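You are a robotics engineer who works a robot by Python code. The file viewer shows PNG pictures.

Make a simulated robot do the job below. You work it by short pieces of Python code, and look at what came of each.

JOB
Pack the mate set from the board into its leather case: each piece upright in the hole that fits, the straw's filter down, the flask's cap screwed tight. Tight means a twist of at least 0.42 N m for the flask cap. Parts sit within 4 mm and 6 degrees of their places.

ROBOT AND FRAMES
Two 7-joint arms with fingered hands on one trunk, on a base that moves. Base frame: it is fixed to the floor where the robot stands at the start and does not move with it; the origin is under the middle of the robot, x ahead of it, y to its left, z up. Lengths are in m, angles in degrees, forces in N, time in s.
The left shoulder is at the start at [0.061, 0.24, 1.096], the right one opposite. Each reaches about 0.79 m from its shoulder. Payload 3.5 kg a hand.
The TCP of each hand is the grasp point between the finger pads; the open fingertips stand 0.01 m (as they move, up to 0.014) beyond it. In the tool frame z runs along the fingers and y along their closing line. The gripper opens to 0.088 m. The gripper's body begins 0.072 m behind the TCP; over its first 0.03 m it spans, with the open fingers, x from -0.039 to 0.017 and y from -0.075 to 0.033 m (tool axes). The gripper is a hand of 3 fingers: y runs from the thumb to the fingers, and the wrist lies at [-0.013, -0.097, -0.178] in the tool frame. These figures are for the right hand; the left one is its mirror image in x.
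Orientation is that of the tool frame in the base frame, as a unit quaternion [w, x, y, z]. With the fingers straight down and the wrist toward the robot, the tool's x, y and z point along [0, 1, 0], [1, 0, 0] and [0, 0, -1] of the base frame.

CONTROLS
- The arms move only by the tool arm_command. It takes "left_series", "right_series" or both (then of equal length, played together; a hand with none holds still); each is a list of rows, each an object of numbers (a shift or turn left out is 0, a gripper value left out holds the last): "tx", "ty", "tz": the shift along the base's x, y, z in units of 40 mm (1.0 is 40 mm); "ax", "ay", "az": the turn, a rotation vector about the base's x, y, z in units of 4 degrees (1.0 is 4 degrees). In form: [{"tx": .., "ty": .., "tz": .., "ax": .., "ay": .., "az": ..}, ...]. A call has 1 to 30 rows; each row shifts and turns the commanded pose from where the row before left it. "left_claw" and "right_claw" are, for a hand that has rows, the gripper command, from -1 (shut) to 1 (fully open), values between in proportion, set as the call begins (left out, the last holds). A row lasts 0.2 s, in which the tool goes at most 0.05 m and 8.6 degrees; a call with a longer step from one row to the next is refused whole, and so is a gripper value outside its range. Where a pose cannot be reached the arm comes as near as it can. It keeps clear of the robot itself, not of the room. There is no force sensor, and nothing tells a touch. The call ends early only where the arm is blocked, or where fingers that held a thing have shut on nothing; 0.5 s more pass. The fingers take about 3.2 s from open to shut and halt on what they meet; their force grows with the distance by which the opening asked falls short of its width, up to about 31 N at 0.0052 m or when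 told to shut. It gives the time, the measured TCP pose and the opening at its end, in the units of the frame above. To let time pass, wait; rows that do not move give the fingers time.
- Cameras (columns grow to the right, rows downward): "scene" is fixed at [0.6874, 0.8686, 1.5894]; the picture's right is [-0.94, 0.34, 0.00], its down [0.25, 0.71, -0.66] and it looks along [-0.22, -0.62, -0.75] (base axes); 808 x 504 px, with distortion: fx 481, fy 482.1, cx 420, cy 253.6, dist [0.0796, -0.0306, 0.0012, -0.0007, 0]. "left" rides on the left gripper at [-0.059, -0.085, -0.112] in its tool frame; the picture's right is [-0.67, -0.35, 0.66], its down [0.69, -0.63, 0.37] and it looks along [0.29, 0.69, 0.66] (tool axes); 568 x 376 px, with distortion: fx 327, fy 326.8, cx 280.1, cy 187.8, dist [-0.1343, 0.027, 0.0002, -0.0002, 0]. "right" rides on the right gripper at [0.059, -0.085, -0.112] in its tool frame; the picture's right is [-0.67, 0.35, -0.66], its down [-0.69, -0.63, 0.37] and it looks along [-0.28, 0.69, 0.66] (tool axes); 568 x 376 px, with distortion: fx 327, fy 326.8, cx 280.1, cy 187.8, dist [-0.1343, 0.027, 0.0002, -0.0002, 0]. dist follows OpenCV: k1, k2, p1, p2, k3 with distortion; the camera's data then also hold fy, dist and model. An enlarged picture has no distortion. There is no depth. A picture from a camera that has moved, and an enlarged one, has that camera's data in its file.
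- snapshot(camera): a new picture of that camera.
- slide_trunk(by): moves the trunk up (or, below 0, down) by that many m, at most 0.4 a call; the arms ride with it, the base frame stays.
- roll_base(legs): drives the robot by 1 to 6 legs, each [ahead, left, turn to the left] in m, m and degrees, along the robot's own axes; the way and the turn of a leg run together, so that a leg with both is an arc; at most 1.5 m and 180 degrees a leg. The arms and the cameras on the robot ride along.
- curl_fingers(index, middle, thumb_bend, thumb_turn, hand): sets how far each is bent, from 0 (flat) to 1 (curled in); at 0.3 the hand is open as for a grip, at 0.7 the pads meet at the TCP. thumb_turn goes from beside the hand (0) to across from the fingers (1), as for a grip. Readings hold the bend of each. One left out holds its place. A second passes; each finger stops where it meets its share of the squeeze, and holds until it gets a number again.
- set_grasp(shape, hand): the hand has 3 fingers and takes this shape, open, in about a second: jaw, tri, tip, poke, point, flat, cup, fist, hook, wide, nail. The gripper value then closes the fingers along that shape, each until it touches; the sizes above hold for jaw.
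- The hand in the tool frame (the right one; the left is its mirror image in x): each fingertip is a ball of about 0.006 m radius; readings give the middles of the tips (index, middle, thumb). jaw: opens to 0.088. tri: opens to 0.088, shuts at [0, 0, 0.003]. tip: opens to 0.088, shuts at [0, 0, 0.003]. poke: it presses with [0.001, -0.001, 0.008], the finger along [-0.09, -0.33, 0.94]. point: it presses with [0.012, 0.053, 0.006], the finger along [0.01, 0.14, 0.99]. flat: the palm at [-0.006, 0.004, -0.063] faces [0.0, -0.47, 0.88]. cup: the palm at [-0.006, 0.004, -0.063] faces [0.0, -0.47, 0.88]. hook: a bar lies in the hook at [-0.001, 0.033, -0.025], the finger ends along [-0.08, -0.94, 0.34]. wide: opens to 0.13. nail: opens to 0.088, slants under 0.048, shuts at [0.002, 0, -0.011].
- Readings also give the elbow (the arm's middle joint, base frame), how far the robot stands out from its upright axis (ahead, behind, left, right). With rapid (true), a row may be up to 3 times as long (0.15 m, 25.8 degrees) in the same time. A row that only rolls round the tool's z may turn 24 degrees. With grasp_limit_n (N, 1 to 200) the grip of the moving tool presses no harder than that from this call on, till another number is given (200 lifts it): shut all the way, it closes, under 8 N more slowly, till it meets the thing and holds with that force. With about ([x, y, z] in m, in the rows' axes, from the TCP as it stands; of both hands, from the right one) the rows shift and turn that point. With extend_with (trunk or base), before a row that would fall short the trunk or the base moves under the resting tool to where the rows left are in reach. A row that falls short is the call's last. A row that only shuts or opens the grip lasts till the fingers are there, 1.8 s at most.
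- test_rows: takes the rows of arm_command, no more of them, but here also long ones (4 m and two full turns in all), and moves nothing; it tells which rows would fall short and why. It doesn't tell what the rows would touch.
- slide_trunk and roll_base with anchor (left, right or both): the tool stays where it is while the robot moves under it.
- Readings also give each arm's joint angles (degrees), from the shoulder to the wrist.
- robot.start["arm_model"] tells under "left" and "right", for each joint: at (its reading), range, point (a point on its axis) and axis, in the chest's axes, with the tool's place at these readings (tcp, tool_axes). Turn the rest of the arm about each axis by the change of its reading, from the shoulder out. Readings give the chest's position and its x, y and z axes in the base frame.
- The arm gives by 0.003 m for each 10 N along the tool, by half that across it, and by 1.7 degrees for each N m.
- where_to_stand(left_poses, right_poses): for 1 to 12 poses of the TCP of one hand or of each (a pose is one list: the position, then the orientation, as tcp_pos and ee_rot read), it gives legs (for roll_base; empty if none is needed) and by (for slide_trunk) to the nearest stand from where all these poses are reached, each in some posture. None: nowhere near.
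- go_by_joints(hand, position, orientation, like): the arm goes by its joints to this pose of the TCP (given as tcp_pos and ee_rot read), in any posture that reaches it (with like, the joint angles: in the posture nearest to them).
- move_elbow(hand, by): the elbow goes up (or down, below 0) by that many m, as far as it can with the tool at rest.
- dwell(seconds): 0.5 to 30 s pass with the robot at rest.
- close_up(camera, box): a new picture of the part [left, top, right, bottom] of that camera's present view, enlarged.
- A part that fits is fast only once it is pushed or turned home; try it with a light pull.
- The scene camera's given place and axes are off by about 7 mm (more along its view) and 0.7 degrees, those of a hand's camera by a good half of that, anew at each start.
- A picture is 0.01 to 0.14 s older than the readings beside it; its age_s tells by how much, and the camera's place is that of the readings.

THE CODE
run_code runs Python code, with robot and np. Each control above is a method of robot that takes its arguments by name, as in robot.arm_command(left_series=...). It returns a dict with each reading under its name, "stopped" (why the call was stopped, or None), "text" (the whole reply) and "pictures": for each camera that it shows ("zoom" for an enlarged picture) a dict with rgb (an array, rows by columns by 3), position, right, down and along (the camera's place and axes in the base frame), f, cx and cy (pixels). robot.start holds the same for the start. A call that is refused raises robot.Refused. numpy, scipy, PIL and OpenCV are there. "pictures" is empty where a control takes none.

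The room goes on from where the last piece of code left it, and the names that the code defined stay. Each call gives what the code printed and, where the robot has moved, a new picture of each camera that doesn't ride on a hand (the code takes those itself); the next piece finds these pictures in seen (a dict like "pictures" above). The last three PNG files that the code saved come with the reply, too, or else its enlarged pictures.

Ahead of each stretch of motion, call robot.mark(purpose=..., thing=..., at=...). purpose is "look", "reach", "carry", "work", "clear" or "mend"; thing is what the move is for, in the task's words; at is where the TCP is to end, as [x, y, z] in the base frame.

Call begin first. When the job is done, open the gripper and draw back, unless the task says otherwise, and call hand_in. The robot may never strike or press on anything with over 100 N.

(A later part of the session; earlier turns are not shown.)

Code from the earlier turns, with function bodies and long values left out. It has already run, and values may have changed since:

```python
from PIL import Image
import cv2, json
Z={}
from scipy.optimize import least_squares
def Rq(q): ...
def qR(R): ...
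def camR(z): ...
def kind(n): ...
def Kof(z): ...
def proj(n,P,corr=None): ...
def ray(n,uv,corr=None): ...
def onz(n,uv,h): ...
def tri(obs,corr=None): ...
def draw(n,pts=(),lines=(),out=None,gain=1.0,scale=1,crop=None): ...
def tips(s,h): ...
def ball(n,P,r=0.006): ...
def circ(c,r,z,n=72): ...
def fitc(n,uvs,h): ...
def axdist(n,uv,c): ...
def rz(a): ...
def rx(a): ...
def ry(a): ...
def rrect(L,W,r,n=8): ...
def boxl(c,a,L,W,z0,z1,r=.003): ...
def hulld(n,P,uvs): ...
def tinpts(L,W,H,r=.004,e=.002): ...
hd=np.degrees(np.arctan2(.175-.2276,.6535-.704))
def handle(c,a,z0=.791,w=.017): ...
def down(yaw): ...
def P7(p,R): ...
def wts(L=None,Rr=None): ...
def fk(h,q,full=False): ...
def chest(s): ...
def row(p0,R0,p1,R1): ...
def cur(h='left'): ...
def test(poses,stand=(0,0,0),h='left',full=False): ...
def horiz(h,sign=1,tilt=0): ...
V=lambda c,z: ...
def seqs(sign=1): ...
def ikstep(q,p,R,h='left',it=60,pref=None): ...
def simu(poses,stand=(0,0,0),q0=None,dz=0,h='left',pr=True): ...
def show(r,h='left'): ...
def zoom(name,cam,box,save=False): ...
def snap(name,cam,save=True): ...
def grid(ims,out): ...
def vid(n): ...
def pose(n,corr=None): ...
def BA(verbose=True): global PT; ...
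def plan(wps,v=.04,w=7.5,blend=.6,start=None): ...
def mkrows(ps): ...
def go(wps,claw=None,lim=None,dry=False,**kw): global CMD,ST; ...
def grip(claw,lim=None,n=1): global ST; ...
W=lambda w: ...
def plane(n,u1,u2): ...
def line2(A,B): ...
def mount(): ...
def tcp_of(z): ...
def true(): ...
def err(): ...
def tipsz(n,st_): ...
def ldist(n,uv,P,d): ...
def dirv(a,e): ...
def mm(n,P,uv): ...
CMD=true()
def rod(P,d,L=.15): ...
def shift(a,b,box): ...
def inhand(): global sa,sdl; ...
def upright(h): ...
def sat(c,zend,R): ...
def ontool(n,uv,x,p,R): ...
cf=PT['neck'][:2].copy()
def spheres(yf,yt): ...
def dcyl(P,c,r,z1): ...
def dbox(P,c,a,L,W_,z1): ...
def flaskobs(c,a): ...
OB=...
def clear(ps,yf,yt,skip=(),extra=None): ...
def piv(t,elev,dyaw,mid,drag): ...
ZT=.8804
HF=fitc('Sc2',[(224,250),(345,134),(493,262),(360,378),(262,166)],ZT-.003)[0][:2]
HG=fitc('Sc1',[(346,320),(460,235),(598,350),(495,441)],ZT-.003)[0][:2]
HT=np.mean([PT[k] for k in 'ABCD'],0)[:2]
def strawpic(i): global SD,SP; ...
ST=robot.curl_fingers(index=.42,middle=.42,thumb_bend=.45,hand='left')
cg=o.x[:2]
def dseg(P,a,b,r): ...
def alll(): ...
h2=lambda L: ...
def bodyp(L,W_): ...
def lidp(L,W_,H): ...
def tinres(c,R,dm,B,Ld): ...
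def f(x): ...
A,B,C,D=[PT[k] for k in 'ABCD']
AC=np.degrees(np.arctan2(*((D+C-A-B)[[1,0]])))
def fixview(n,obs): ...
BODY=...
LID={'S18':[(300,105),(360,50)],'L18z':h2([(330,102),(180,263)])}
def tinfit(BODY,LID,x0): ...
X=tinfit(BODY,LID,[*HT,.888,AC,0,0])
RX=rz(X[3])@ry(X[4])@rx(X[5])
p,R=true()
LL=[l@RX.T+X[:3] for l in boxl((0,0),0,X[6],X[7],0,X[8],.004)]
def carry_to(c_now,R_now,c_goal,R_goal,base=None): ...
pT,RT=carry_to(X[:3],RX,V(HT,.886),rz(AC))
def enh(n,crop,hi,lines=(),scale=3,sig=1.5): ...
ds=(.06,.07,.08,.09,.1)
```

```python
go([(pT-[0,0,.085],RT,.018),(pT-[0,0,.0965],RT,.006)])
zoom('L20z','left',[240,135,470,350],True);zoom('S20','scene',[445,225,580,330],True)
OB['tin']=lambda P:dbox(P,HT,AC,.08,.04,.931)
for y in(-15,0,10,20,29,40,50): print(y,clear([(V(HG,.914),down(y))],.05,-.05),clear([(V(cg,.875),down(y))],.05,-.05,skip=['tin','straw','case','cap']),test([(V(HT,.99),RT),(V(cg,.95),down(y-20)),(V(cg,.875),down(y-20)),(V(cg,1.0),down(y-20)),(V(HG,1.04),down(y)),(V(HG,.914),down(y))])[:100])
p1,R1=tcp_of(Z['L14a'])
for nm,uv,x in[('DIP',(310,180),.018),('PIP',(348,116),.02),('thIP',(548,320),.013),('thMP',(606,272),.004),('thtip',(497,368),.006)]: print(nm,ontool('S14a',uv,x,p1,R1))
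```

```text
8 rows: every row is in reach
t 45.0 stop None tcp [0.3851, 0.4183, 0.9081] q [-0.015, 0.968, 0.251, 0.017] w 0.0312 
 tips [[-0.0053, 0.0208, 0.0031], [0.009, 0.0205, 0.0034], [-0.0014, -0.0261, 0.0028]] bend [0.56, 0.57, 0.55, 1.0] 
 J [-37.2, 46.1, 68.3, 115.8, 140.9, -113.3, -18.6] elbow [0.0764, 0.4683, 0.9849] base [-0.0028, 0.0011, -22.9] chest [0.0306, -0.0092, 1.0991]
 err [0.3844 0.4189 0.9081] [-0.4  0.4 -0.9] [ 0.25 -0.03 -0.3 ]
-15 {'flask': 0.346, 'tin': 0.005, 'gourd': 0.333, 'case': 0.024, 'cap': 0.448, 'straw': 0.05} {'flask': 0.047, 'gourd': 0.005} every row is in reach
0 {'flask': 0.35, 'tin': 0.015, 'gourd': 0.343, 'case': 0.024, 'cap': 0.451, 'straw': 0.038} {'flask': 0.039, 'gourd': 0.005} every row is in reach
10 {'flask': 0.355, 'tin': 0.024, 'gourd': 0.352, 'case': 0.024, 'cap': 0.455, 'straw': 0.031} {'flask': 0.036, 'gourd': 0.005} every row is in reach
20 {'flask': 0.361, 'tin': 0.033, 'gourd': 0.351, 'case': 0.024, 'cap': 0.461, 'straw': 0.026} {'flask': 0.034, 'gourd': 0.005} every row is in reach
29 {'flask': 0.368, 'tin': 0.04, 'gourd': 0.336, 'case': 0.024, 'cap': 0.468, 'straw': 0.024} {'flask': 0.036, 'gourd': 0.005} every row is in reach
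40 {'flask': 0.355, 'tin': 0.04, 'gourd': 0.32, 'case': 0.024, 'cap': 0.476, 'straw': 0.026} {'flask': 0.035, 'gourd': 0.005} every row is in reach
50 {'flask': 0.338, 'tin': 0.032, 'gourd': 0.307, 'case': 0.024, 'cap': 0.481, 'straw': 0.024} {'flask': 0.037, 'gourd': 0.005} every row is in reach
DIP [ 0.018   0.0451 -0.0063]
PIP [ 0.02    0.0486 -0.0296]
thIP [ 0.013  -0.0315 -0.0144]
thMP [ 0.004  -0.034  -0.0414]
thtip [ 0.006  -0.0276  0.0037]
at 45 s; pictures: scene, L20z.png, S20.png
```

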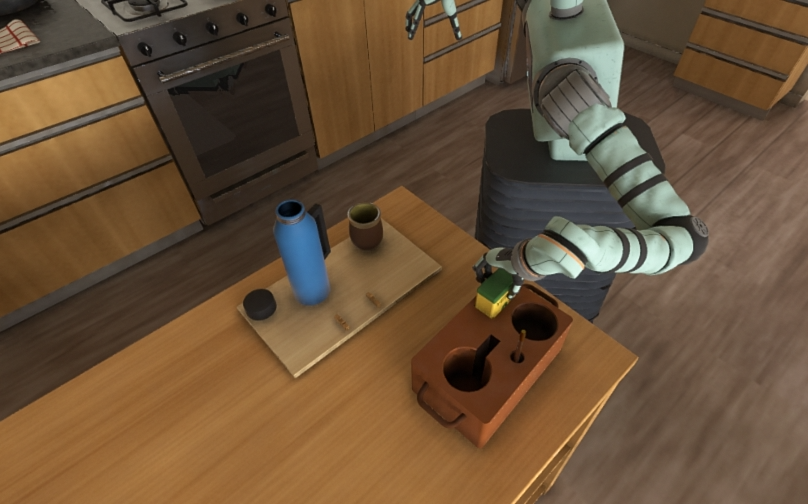

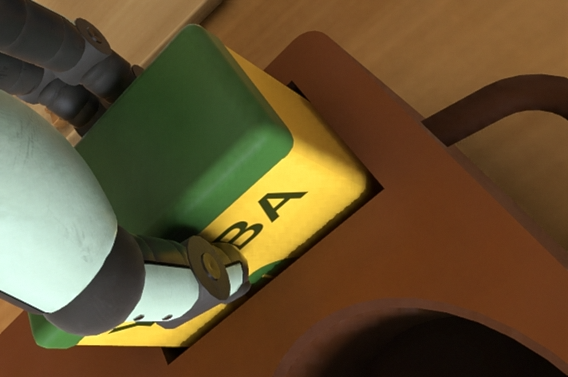

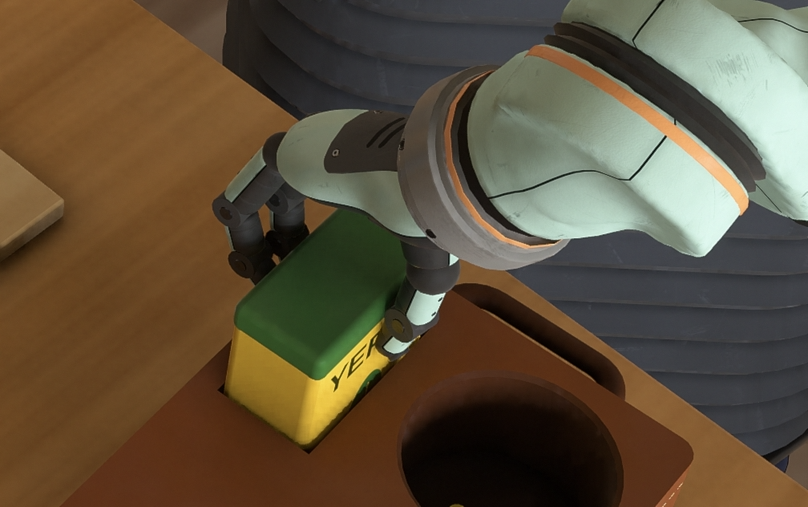

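```python
robot.mark(purpose='clear',thing='yerba tin',at=[float(HT[0]),float(HT[1]),.97])
grip(W(.054))
zoom('S21','scene',[445,225,580,330])
print('tin',shift('S20','S21',[228,300,330,400]),'case',shift('S20','S21',[560,380,720,500]),shift('S18','S21',[560,380,720,500]))
p,R=CMD;Rgd=down(-15)
W5=[(p+[0,0,.065],R,.03),(V(cg,.96),Rgd),(V(cg,.90),Rgd,.025)]
c=clear(plan(W5)[3:],.04,-.04);print(c)
if min(c.values())>.005:
    robot.mark(purpose='reach',thing='gourd',at=[float(cg[0]),float(cg[1]),.877])
    go(W5,claw=1)
    snap('L22','left',False);zoom('S22','scene',[230,170,600,440]);draw('L22',[],alll(),'o1',1.3,2);draw('S22',[tipsz('L22',ST)],alll(),'o2',1.3)
```

```text
t 46.3 stop None tcp [0.3851, 0.4181, 0.9084] q [-0.014, 0.968, 0.251, 0.017] w 0.053 
 tips [[-0.0052, 0.0323, 0.004], [0.0095, 0.0331, 0.0031], [0.0002, -0.0337, 0.0021]] bend [0.46, 0.46, 0.48, 0.99] 
 J [-37.2, 46.1, 68.3, 115.7, 141.0, -113.3, -18.6] elbow [0.0764, 0.4683, 0.9849] base [-0.0028, 0.0011, -22.9] chest [0.0302, -0.0099, 1.0998]
 err [0.3844 0.4187 0.9083] [-0.4  0.2 -0.7] [ 0.18 -0.09 -0.27]
tin (array([-1.1534,  5.9568], dtype=float32), 0.994054855159964) case (array([-0.0255, -0.0268], dtype=float32), 0.999605842568953) (array([-0.0169, -0.0357], dtype=float32), 0.9989259885567324)
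{'flask': 0.05, 'tin': 0.028, 'gourd': 0.008, 'case': 0.076, 'cap': 0.208, 'straw': 0.102}
15 rows: every row is in reach
t 49.8 stop None tcp [0.5622, 0.1279, 0.8987] q [-0.003, 0.794, 0.608, -0.001] w 0.0813 
 tips [[-0.0051, 0.0484, 0.0032], [0.0097, 0.0501, 0.0025], [-0.0006, -0.0503, 0.0013]] bend [0.31, 0.3, 0.35, 0.97] 
 J [-37.2, 126.5, 32.4, 124.5, 70.7, -48.3, 96.2] elbow [0.3479, 0.3767, 1.2343] base [-0.0028, 0.0011, -22.9] chest [0.0307, -0.0118, 1.0999]
 err [0.5623 0.1279 0.8997] [ 0.6 -1.1 -0.3] [ 0.18  0.37 -0.16]
code9:12: RuntimeWarning: invalid value encountered in cast
  cv2.polylines(im,[(T(L)*16).astype(np.int32)],False,(0,255,255),1,cv2.LINE_AA,4)
at 50 s; pictures: scene, o1.png, o2.png
```

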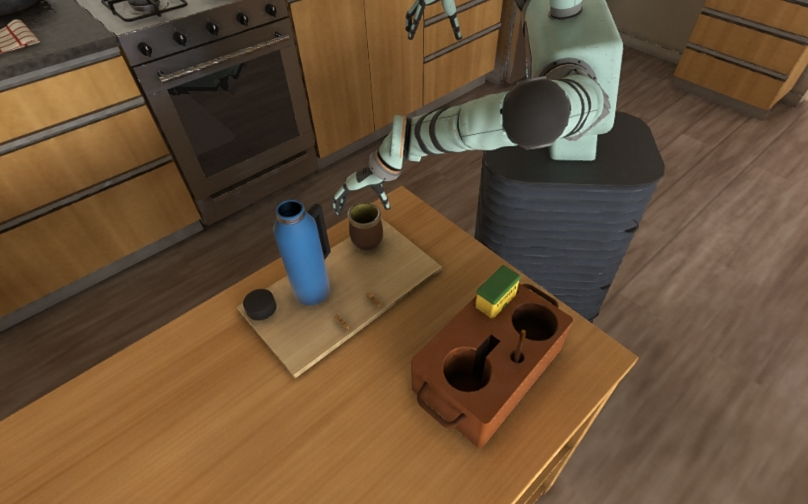

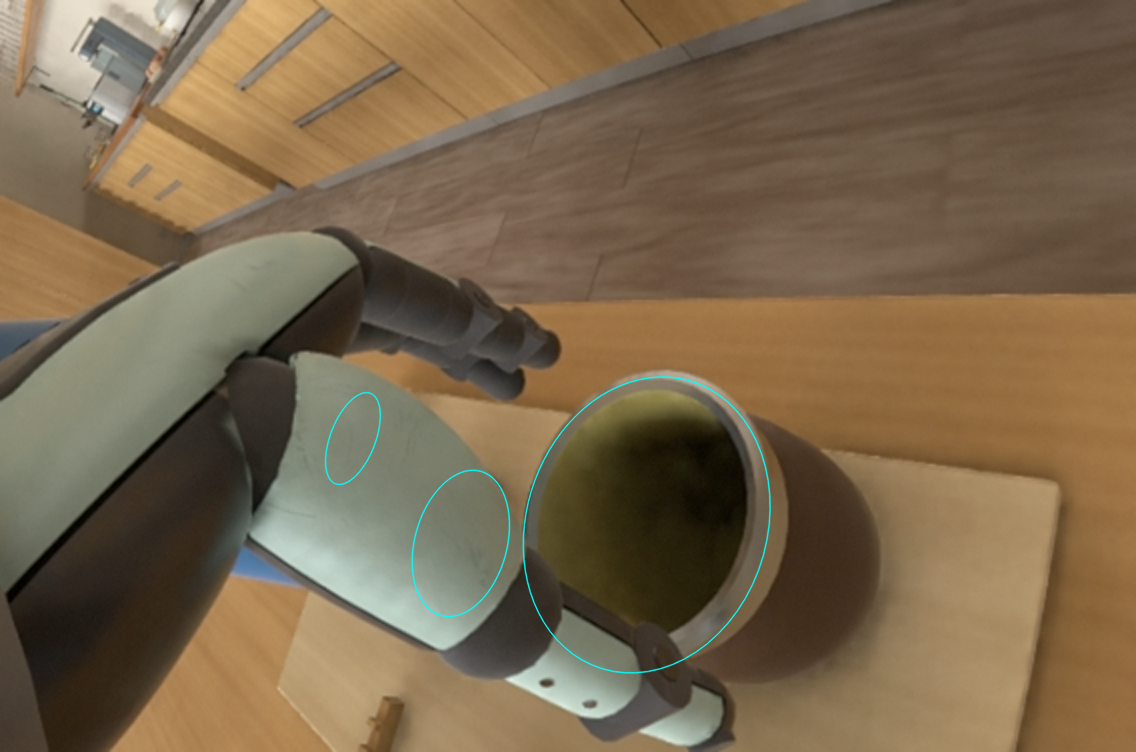

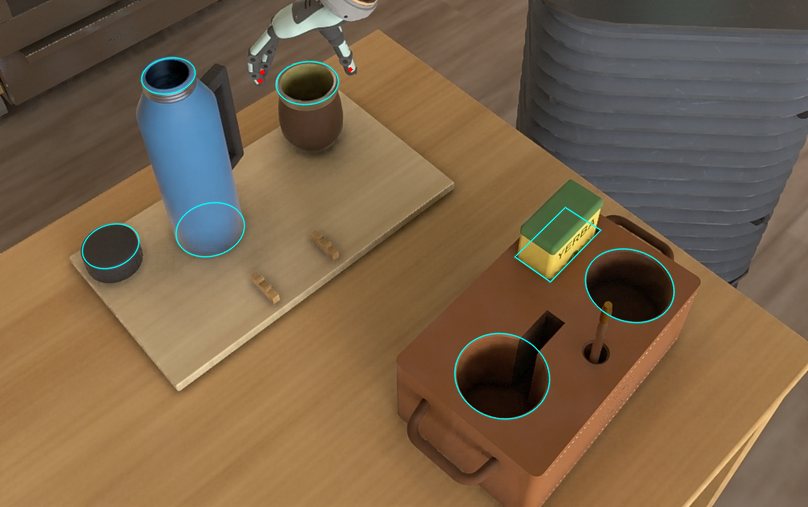

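```python
go([(V(cg,.878)-Rgd@[.0005,0,0],Rgd,.014)])
zoom('L23z','left',[230,120,460,345])
grip(-1,lim=16)
zoom('L24z','left',[230,120,460,345]);zoom('S24','scene',[300,175,435,260],True)
grid([draw('L23z',gain=1.3),draw('L24z',gain=1.3)],'o1')
```

```text
4 rows: every row is in reach
t 53.3 stop None tcp [0.5625, 0.1272, 0.8779] q [-0.003, 0.794, 0.608, -0.001] w 0.0813 
 tips [[-0.0051, 0.0484, 0.0032], [0.0097, 0.0501, 0.0025], [-0.0006, -0.0503, 0.0013]] bend [0.31, 0.3, 0.35, 0.97] 
 J [-42.4, 129.2, 32.9, 123.6, 63.5, -45.5, 101.9] elbow [0.3584, 0.3673, 1.2323] base [-0.0028, 0.0011, -22.9] chest [0.0308, -0.0118, 1.0999]
 err [0.5621 0.1274 0.8762] [ 0.6 -1.1 -1.8] [ 0.29  0.41 -0.03]
t 55.5 stop None tcp [0.5623, 0.1274, 0.8767] q [-0.002, 0.793, 0.609, -0.001] w 0.0664 
 tips [[-0.0052, 0.0402, 0.0045], [0.0089, 0.0363, 0.0034], [0.0001, -0.0367, 0.0024]] bend [0.36, 0.43, 0.43, 0.99] 
 J [-42.4, 129.0, 32.9, 123.7, 63.4, -45.5, 101.9] elbow [0.3584, 0.3673, 1.2323] base [-0.0028, 0.0011, -22.9] chest [0.0307, -0.0119, 1.0999]
 err [0.5623 0.1272 0.8768] [ 0.7 -1.3 -1.2] [ 0.18  0.29 -0.03]
at 56 s; pictures: scene, S24.png, o1.png
```

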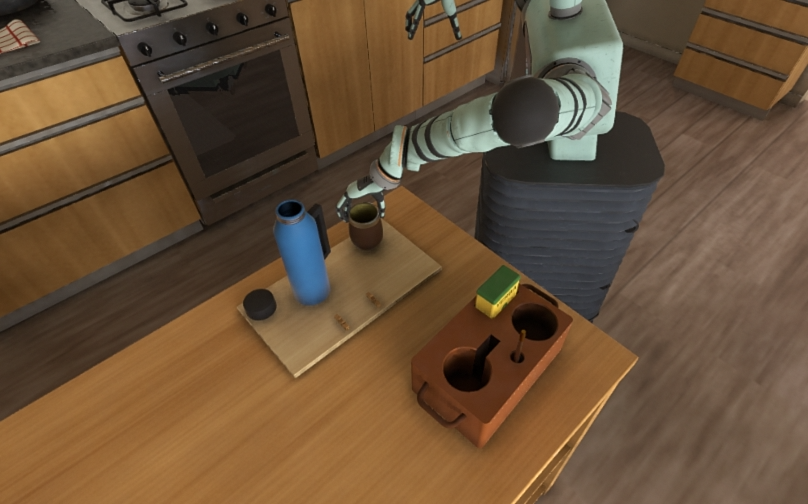

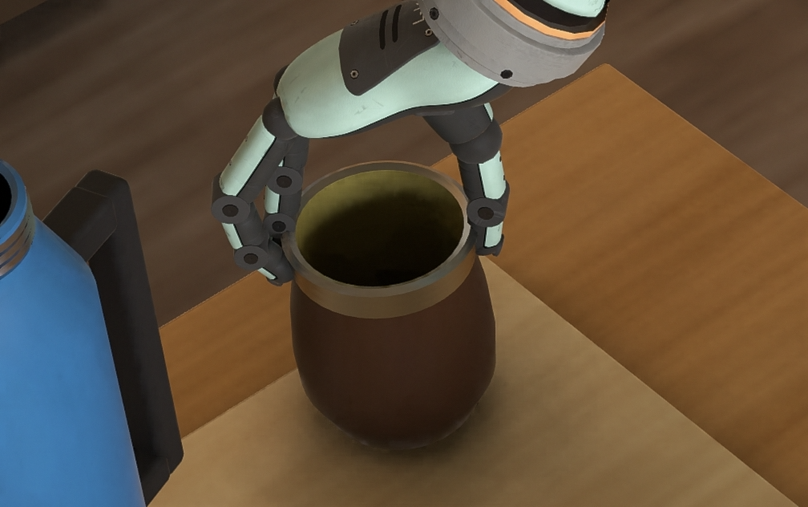

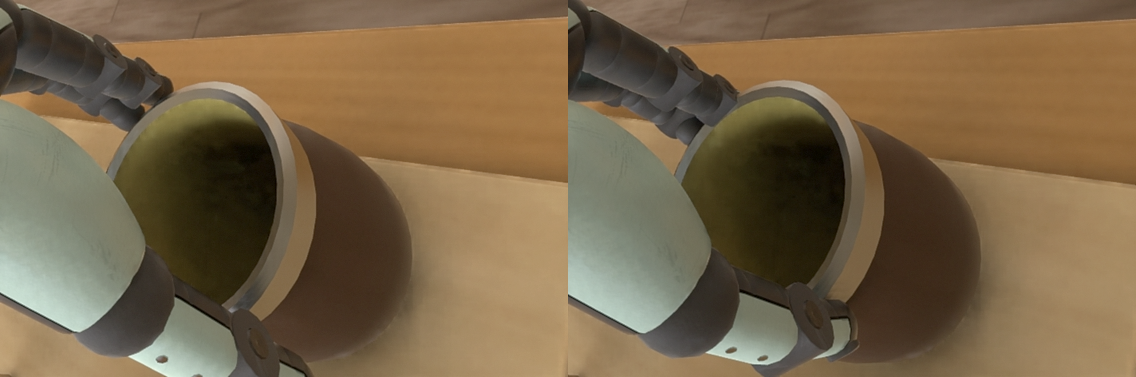

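```python
robot.mark(purpose='carry',thing='gourd',at=[float(HG[0]),float(HG[1]),.914])
P24=true();p,R=CMD
go([(p+[0,0,.025],R,.015)])
zoom('L25z','left',[230,120,460,345]);sh=shift('L24z','L25z',[130,100,310,270]);print(sh)
grid([draw('L24z',gain=1.3),draw('L25z',gain=1.3)],'o1')
Rg2=down(20)
W6=[(V(cg*.8+HG*.2,1.0),Rgd),(V(cg*.4+HG*.6,1.04),down(5)),(V(HG,1.04),Rg2),(V(HG,.975),Rg2,.02)]
ps=plan(W6,v=.035);ex=[(.0375*np.cos(t),.0375*np.sin(t),.086,0) for t in np.linspace(0,6.28,16)]
c=clear(ps,.04,-.04,skip=['gourd']);c2=clear(ps,0,0,skip=['gourd'],extra=ex);print(c,c2)
if abs(sh[0]).max()<6 and min(c.values())>.015 and min(c2.values())>.006:
    go(W6,v=.035)
    zoom('L26z','left',[230,120,460,345]);zoom('S26','scene',[470,250,610,350],True);draw('L26z',out='o2',gain=1.6,scale=2)
```

```text
4 rows: every row is in reach
t 56.7 stop None tcp [0.562, 0.1279, 0.9021] q [-0.004, 0.794, 0.609, -0.001] w 0.0655 
 tips [[-0.0052, 0.0402, 0.0045], [0.0089, 0.0363, 0.0034], [0.0001, -0.0367, 0.0024]] bend [0.36, 0.43, 0.44, 0.99] 
 J [-36.4, 125.7, 32.8, 124.9, 72.1, -49.3, 95.2] elbow [0.349, 0.3791, 1.2312] base [-0.0028, 0.0011, -22.9] chest [0.0323, -0.0115, 1.0984]
 err [0.5609 0.1287 0.9019] [-0.7  0.1 -1.1] [ 0.26  0.36 -0.03]
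(array([ 1.1783, -0.5657], dtype=float32), 0.9919105251926265)
{'flask': 0.046, 'tin': 0.056, 'case': 0.085, 'cap': 0.21, 'straw': 0.038} {'flask': 0.062, 'tin': 0.02, 'case': 0.008, 'cap': 0.201, 'straw': 0.048}
19 rows: every row is in reach
t 61.0 stop None tcp [0.3432, 0.4891, 0.9746] q [-0.004, 0.573, 0.819, 0.003] w 0.0655 
 tips [[-0.004, 0.0398, 0.0051], [0.0089, 0.0363, 0.0034], [0.0001, -0.0362, 0.0031]] bend [0.36, 0.43, 0.44, 0.99] 
 J [-32.2, 35.7, 90.9, 132.2, 116.8, -129.3, 60.5] elbow [0.0536, 0.4383, 0.9448] base [-0.0028, 0.0011, -22.9] chest [0.0302, -0.0099, 1.0992]
 err [0.3445 0.4889 0.9751] [1.4 0.7 0.1] [0.34 0.16 0.01]
at 61 s; pictures: scene, o1.png, S26.png, o2.png
```

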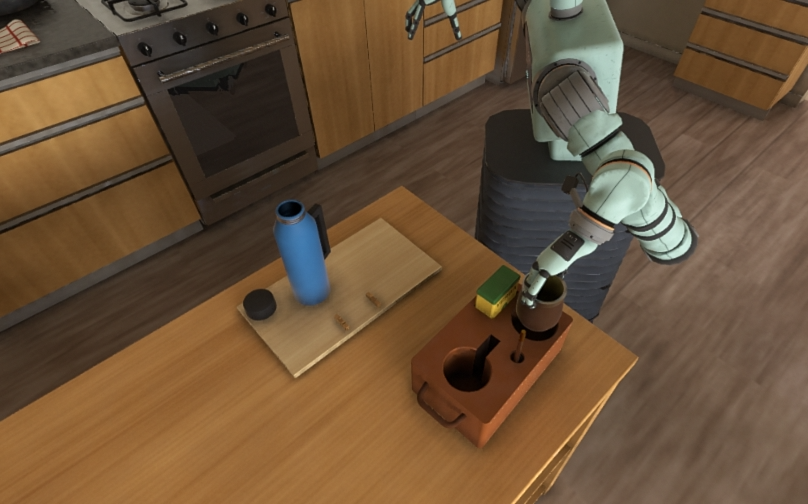

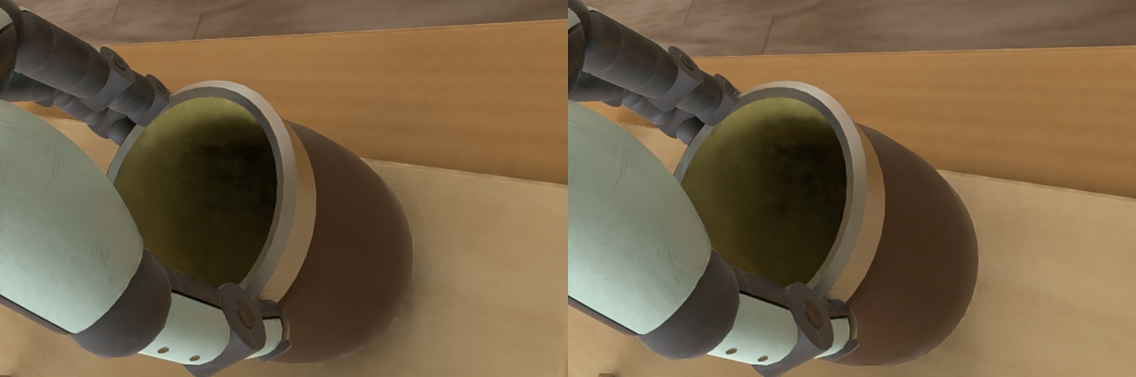

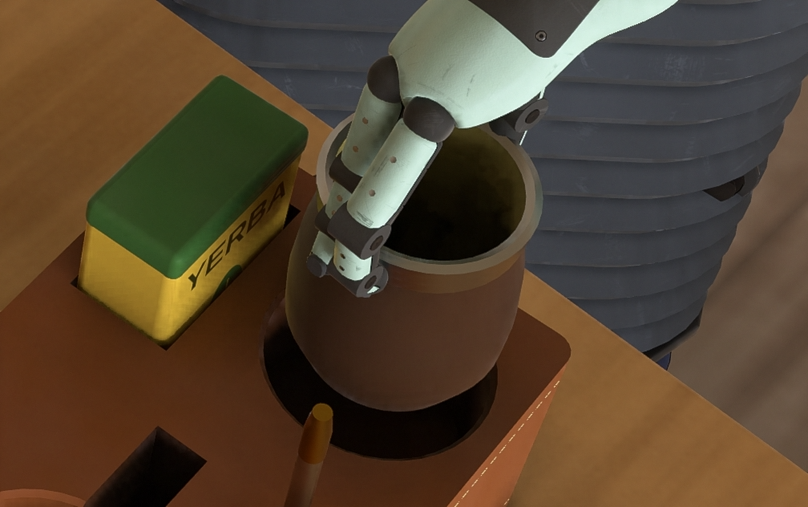

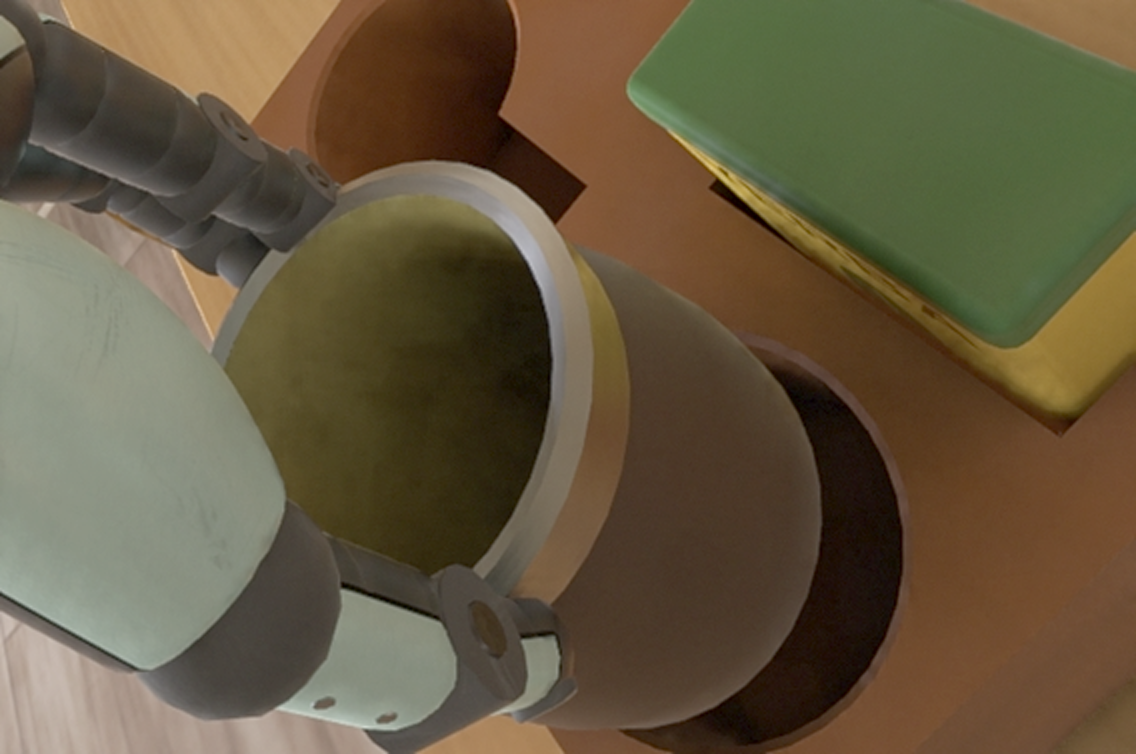

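```python
fixview('L26z',[('L26z',PT[k],u) for k,u in zip(['s1','B','C'],h2([(587,186),(1061,436),(709,187)]))])
G0={'S24':[(291,310),(294,360),(310,405),(350,438),(400,449),(450,432),(485,388),(496,340),(491,295)],'L24z':[(300,124),(350,152),(392,195),(412,255),(390,318),(330,358)]}
R0_={'S24':[(290,202),(380,161),(455,183)],'L24z':[(112,162),(140,120)]}
G1={'S26':[(297,232),(286,290),(298,345),(340,396),(400,411),(460,393),(503,350),(521,290)],'L26z':h2([(600,253),(700,311),(780,388),(821,510),(775,655),(650,727)])}
R1_={'S26':[(317,170),(330,136),(535,168),(543,200)],'L26z':h2([(224,326),(268,254)])}
zs=np.array([0,.006,.016,.03,.045,.06,.075]);r0=np.array([.022,.029,.0345,.0373,.0373,.036,.034])
def gres(c,R,rr,Gs,Rs):
    body=np.vstack([circ((0,0),r,z,48) for r,z in zip(rr,zs)])@R.T+c;rim=np.vstack([circ((0,0),.0353,.089,64),circ((0,0),.033,.091,64)])@R.T+c
    return np.concatenate([hulld(n,body,u) for n,u in Gs.items()]+[hulld(n,rim,u) for n,u in Rs.items()])
def f(x): return np.r_[gres(x[:3],rx(x[3])@ry(x[4]),x[7:],G1,R1_),gres(np.r_[x[5:7],.7913],np.eye(3),x[7:],G0,R0_),(x[7:]-r0)*150]
o=least_squares(f,np.r_[HG,.889,0,0,cg,r0],x_scale=[.001]*3+[1,1]+[.001]*9);X=o.x;print(X,o.fun.round(1));RX=rx(X[3])@ry(X[4]);print('belly off',(X[:3]+RX@[0,0,.035])[:2]-HG)
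```

```text
before [ 1.1 -0.2  1.6  0.   1.4 -0. ]
view [ 0.6 -0.1 -0.3] [ 0.    0.11 -0.01] [-0.1 -0.1  0.  -0.   0.1  0.1]
[0.3427 0.4897 0.8895 1.0976 1.1285 0.5621 0.1273 0.022  0.0307 0.0351 0.0378 0.0374 0.0353 0.0332] [ 0.4  0.2  0.2  0.8 -0.1 -0.3  0.2 -0.3 -0.1 -0.7  0.2  0.   0.5  0.4  0.1  0.1  0.2  0.2  0.3  0.5 -0.4 -0.3  0.7 -0.5  0.1 -0.3 -0.1  0.6  1.1 -0.  -1.
 -0.6 -0.1 -0.5  0.2  1.7  1.5  0.6  0.5  0.5  0.   0.2  0.1  0.1  0.  -0.1 -0.1]
belly off [0.0004 0.0008]
at 61 s; pictures: none, as the robot has not moved
```

```python
pG,RG=carry_to(X[:3],RX,V(HG,.882),np.eye(3))
go([(pG,RG,.006),(pG-[0,0,.043],RG,.012),(pG-[0,0,.053],RG,.005)],w=1.5)
zoom('L27z','left',[230,120,460,345],True);zoom('S27','scene',[470,250,610,350],True);print(shift('L26z','L27z',[130,100,300,270]))
```

```text
9 rows: every row is in reach
t 63.0 stop None tcp [0.3422, 0.4878, 0.9138] q [0.009, 0.574, 0.819, -0.002] w 0.0652 
 tips [[-0.004, 0.0398, 0.0051], [0.0089, 0.0363, 0.0034], [0.0001, -0.0362, 0.0031]] bend [0.36, 0.43, 0.44, 0.99] 
 J [-21.9, 24.5, 86.8, 133.4, 106.8, -129.9, 50.4] elbow [0.067, 0.3922, 0.8785] base [-0.0028, 0.0011, -22.9] chest [0.0299, -0.0101, 1.0993]
 err [0.3422 0.4879 0.9133] [ 0.5 -0.5 -1.2] [0.34 0.42 0.02]
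(array([-0.623 ,  0.2133], dtype=float32), 0.9652269630194886)
at 63 s; pictures: scene, L27z.png, S27.png
```

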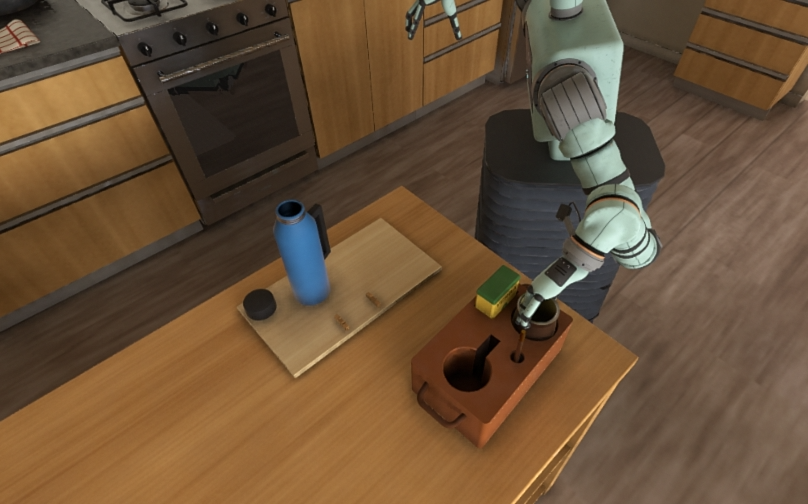

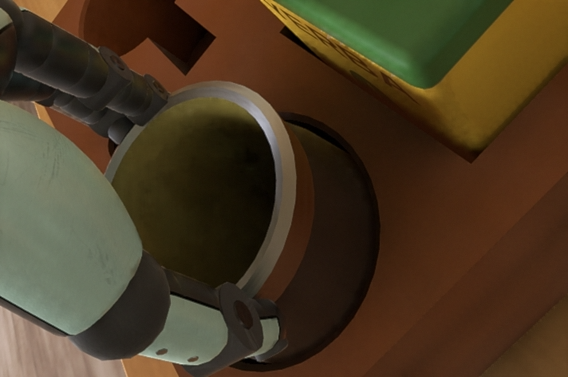

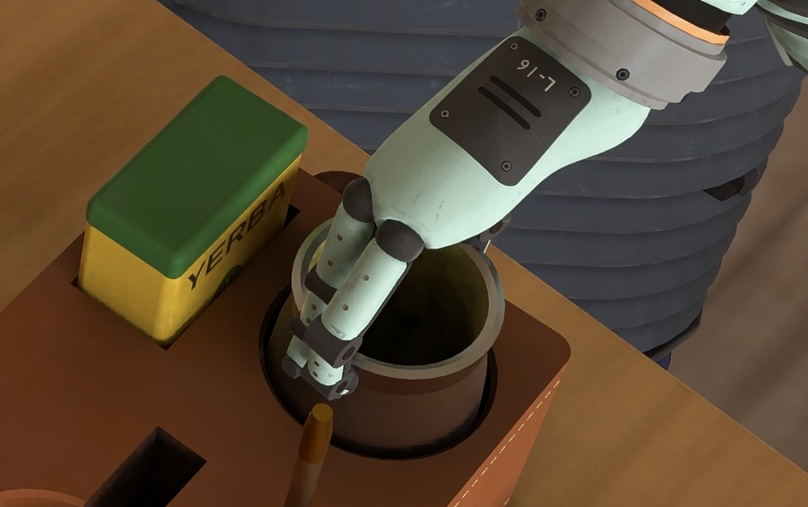

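```python
robot.mark(purpose='clear',thing='gourd',at=[float(HG[0]),float(HG[1]),1.0])
grip(W(.084))
zoom('S28','scene',[470,250,610,350]);print('gourd',shift('S27','S28',[400,280,510,390]))
p,R=CMD;Rf=down(hd+180)
W7=[(p+[0,0,.085],R,.03),(V(cf*.6+HG*.4,1.065),down(35)),(V(cf,1.065),Rf),(V(cf,1.04),Rf,.02)]
OB['gourd']=lambda P:dcyl(P,HG,.0353,.92)
c=clear(plan(W7),.048,-.048);print(c);simu([x[:2] for x in W7]);t=test([x[:2] for x in W7]+[(V(cf,1.016),Rf),(V(cf,1.07),Rf),(V(cf*.6+HF*.4,1.125),Rf),(V(HF,1.125),down(AC)),(V(HF,1.01),down(AC))]);print(t)
if min(c.values())>.003 and 'every' in t:
    robot.mark(purpose='reach',thing='flask',at=[float(cf[0]),float(cf[1]),1.017])
    go(W7)
    snap('L29','left',False);zoom('S29','scene',[230,150,600,440]);LL=alll()[:2]+[circ(cf,.0373,.981)]+handle(cf,hd,w=.014);draw('L29',[],LL,'o1',1.3,2);draw('S29',[tipsz('L29',ST)],alll(),'o2',1.3)
```

```text
t 64.4 stop None tcp [0.3423, 0.4876, 0.9134] q [0.009, 0.574, 0.819, -0.002] w 0.0839 
 tips [[-0.0052, 0.0493, 0.002], [0.0102, 0.0479, 0.0039], [0.0004, -0.0512, 0.0009]] bend [0.31, 0.32, 0.17, 0.97] 
 J [-21.8, 24.5, 86.7, 133.4, 106.7, -129.9, 50.4] elbow [0.0661, 0.3904, 0.8797] base [-0.0028, 0.0011, -22.9] chest [0.0298, -0.0103, 1.0993]
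 err [0.3423 0.4876 0.9128] [ 0.6 -0.8 -1.7] [ 0.36  0.45 -0.  ]
gourd (array([2.402 , 1.2969], dtype=float32), 0.9910496179927667)
{'flask': 0.019, 'tin': 0.034, 'gourd': 0.006, 'case': 0.024, 'cap': 0.216, 'straw': 0.028}
    [ -37.   38.   93.  130.  119. -124.   60.] err 0.000 elbow [0.04 0.45 0.97] wrist [0.24 0.47 1.18]
    [ -38.   97.   69.  114.  112. -119.  115.] err 0.000 elbow [0.27 0.47 1.16] wrist [0.47 0.29 1.24]
    [-44. 140.  52.  73. 118. -96. 115.] err 0.000 elbow [0.38 0.31 1.25] wrist [0.63 0.17 1.24]
    [-46. 140.  51.  76. 116. -92. 116.] err 0.000 elbow [0.38 0.31 1.25] wrist [0.63 0.17 1.22]
every row is in reach
18 rows: every row is in reach
t 68.6 stop None tcp [0.7063, 0.2276, 1.0406] q [-0.004, 0.374, 0.928, 0.0] w 0.0844 
 tips [[-0.0053, 0.0455, 0.0032], [0.0102, 0.0479, 0.0039], [0.0003, -0.049, 0.001]] bend [0.32, 0.32, 0.13, 1.0] 
 J [-51.8, 137.4, 61.3, 75.7, 113.3, -98.5, 118.5] elbow [0.3854, 0.3226, 1.2335] base [-0.0028, 0.0011, -22.9] chest [0.0314, -0.0127, 1.0981]
 err [0.7074 0.2275 1.0407] [2.5 0.  0.7] [ 0.13  0.55 -0.06]
at 69 s; pictures: scene, o1.png, o2.png
```

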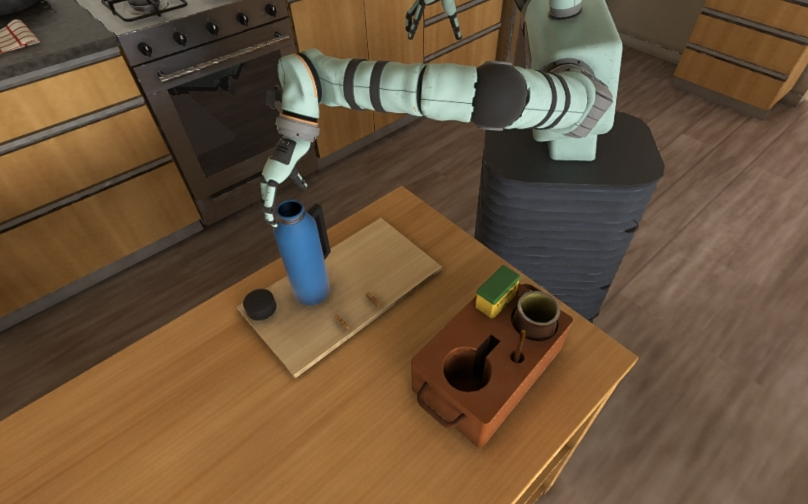

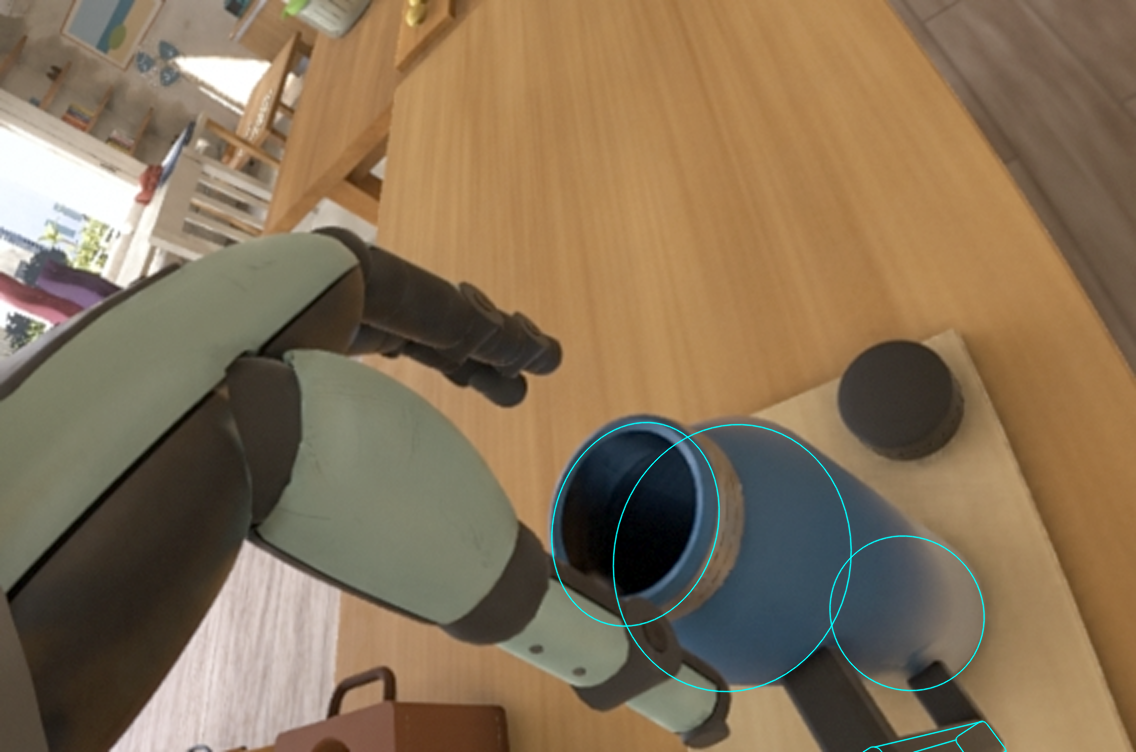

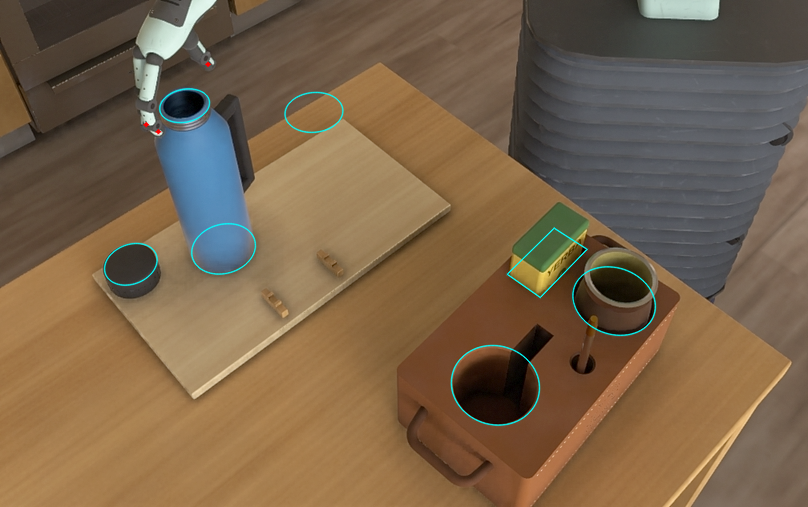

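```python
zoom('L29n','left',[265,195,500,376]);zoom('L29cap','left',[400,155,500,240])
p,R=CMD
go([(p-[0,0,.0235],R,.014)],claw=W(.066))
zoom('L30z','left',[240,150,520,376]);zoom('S30','scene',[235,180,385,315]);P30=true()
grip(-1,lim=28)
zoom('L31z','left',[240,150,520,376]);zoom('S31','scene',[235,180,385,315],True)
grid([draw('L30z',gain=1.5),draw('L31z',gain=1.5)],'o1')
```

```text
4 rows: every row is in reach
t 70.5 stop None tcp [0.7047, 0.2269, 1.0161] q [-0.004, 0.374, 0.928, 0.0] w 0.063 
 tips [[-0.0049, 0.0391, 0.0028], [0.0085, 0.039, 0.0029], [-0.0003, -0.0388, 0.0019]] bend [0.4, 0.4, 0.43, 0.99] 
 J [-53.4, 137.0, 59.9, 78.3, 111.2, -95.1, 120.1] elbow [0.3898, 0.3235, 1.2323] base [-0.0028, 0.0011, -22.9] chest [0.0312, -0.0125, 1.0981]
 err [0.705  0.2275 1.0161] [ 0.2  0.1 -0.4] [ 0.16  0.39 -0.12]
t 72.4 stop None tcp [0.7047, 0.227, 1.0161] q [-0.004, 0.374, 0.928, 0.0] w 0.0365 
 tips [[-0.0051, 0.0262, 0.0035], [0.0094, 0.0243, 0.0034], [-0.0002, -0.0256, 0.002]] bend [0.52, 0.53, 0.55, 1.0] 
 J [-53.4, 137.0, 59.9, 78.3, 111.2, -95.1, 120.0] elbow [0.3877, 0.3235, 1.2315] base [-0.0028, 0.0011, -22.9] chest [0.0313, -0.0125, 1.0981]
 err [0.705  0.2276 1.0161] [ 0.2  0.1 -0.4] [ 0.1   0.42 -0.15]
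at 72 s; pictures: scene, S31.png, o1.png
```

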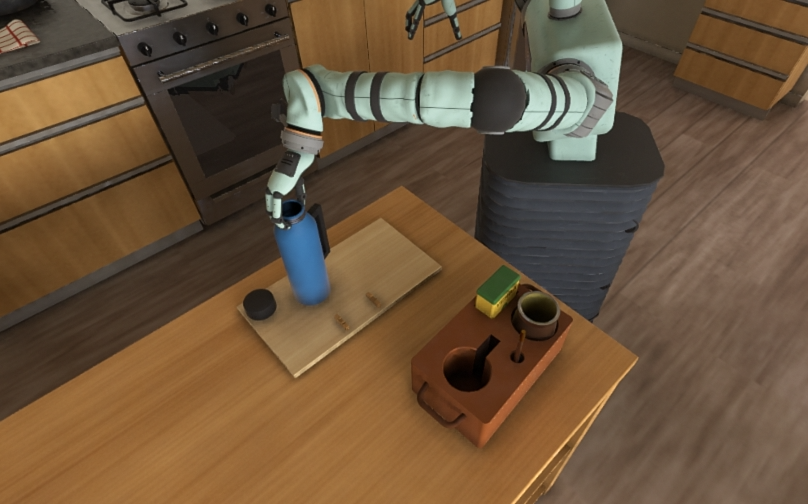

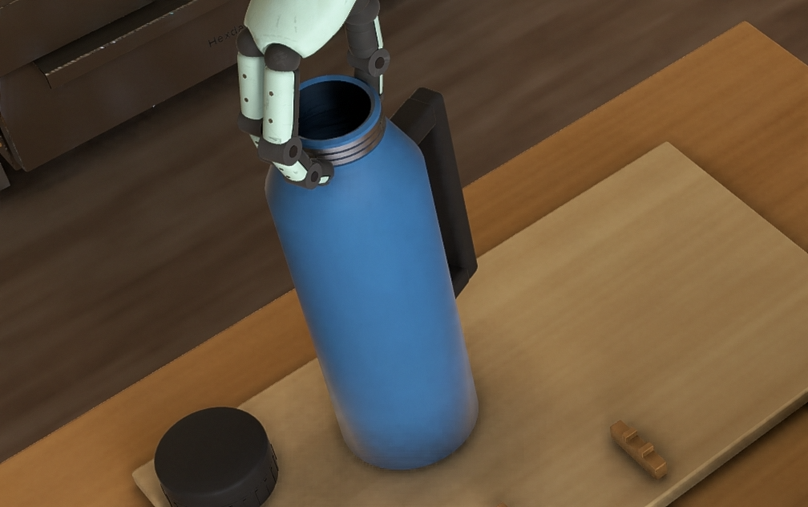

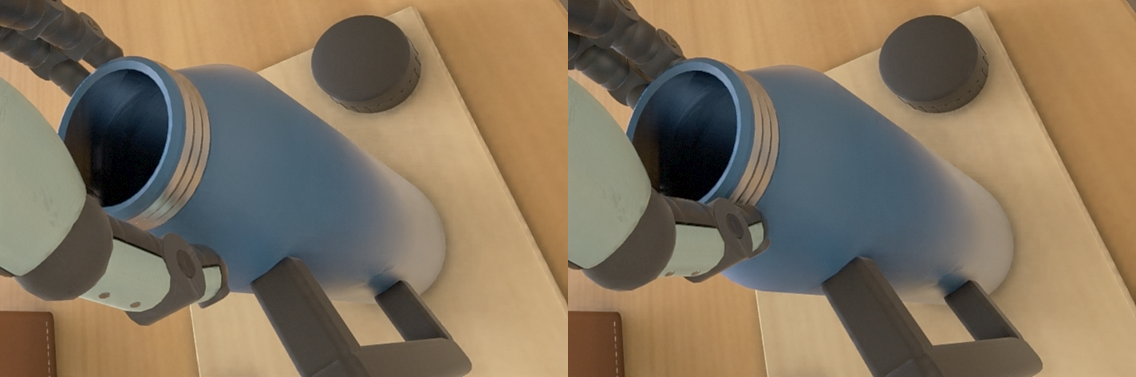

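```python
robot.mark(purpose='carry',thing='flask',at=[float(HF[0]),float(HF[1]),1.012])
P31=true();p,R=CMD
go([(p+[0,0,.022],R,.012)])
zoom('L32z','left',[240,150,520,376]);sh=shift('L31z','L32z',[70,60,215,190]);sh2=shift('L31z','L32z',[290,260,440,376]);print(sh,sh2)
grid([draw('L31z',gain=1.5),draw('L32z',gain=1.5)],'o1')
Rf2=down(AC)
W8=[(V(cf*.9+HF*.1,1.09),Rf,.025),(V(cf*.6+HF*.4,1.13),down(40)),(V(HF,1.13),Rf2),(V(HF,1.115),Rf2,.012)]
ps=plan(W8,v=.03,blend=.9);ex=[(.0375*np.cos(t),.0375*np.sin(t),.226,0) for t in np.linspace(0,6.28,16)]+[(0,-.07,z,.008) for z in(.175,.15,.12)]
c=clear(ps,.025,-.025,skip=['flask']);c2=clear(ps,0,0,skip=['flask'],extra=ex);print(c,c2)
if abs(sh[0]).max()<8 and abs(sh2[0]).max()<25 and min(c.values())>.015 and min(c2.values())>.006:
    go(W8,v=.03,blend=.9)
    zoom('L33z','left',[240,150,520,376]);zoom('S33','scene',[410,235,570,400],True);draw('L33z',out='o2',gain=1.6,scale=2)
```

```text
4 rows: every row is in reach
t 73.7 stop None tcp [0.7062, 0.2277, 1.036] q [-0.004, 0.374, 0.928, 0.0] w 0.0349 
 tips [[-0.0051, 0.0262, 0.0035], [0.0094, 0.0243, 0.0034], [-0.0002, -0.0256, 0.002]] bend [0.52, 0.53, 0.55, 1.0] 
 J [-50.9, 137.3, 59.9, 76.6, 113.4, -97.8, 119.0] elbow [0.3831, 0.3218, 1.2386] base [-0.0028, 0.0011, -22.9] chest [0.033, -0.0115, 1.099]
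 err [0.7057 0.2276 1.0372] [ 0.9  0.2 -1.3] [ 0.11  0.39 -0.08]
(array([2.2932, 0.7856], dtype=float32), 0.993628704085289) (array([ 1.1069, -4.5348], dtype=float32), 0.9706699657176303)
{'tin': 0.195, 'gourd': 0.209, 'case': 0.225, 'cap': 0.217, 'straw': 0.138} {'tin': 0.038, 'gourd': 0.049, 'case': 0.008, 'cap': 0.037, 'straw': 0.04}
19 rows: every row is in reach
t 77.7 stop None tcp [0.4926, 0.536, 1.1141] q [-0.003, 0.507, 0.862, -0.001] w 0.0349 
 tips [[-0.0051, 0.0262, 0.0035], [0.0094, 0.0243, 0.0034], [-0.0002, -0.0256, 0.002]] bend [0.52, 0.53, 0.55, 1.0] 
 J [-25.7, 76.8, 86.6, 95.3, 115.0, -138.6, 76.1] elbow [0.2093, 0.49, 1.0765] base [-0.0028, 0.0011, -22.9] chest [0.031, -0.011, 1.0993]
 err [0.4919 0.5366 1.1141] [ 0.2  0.3 -0.9] [0.16 0.43 0.26]
at 78 s; pictures: scene, o1.png, S33.png, o2.png
```

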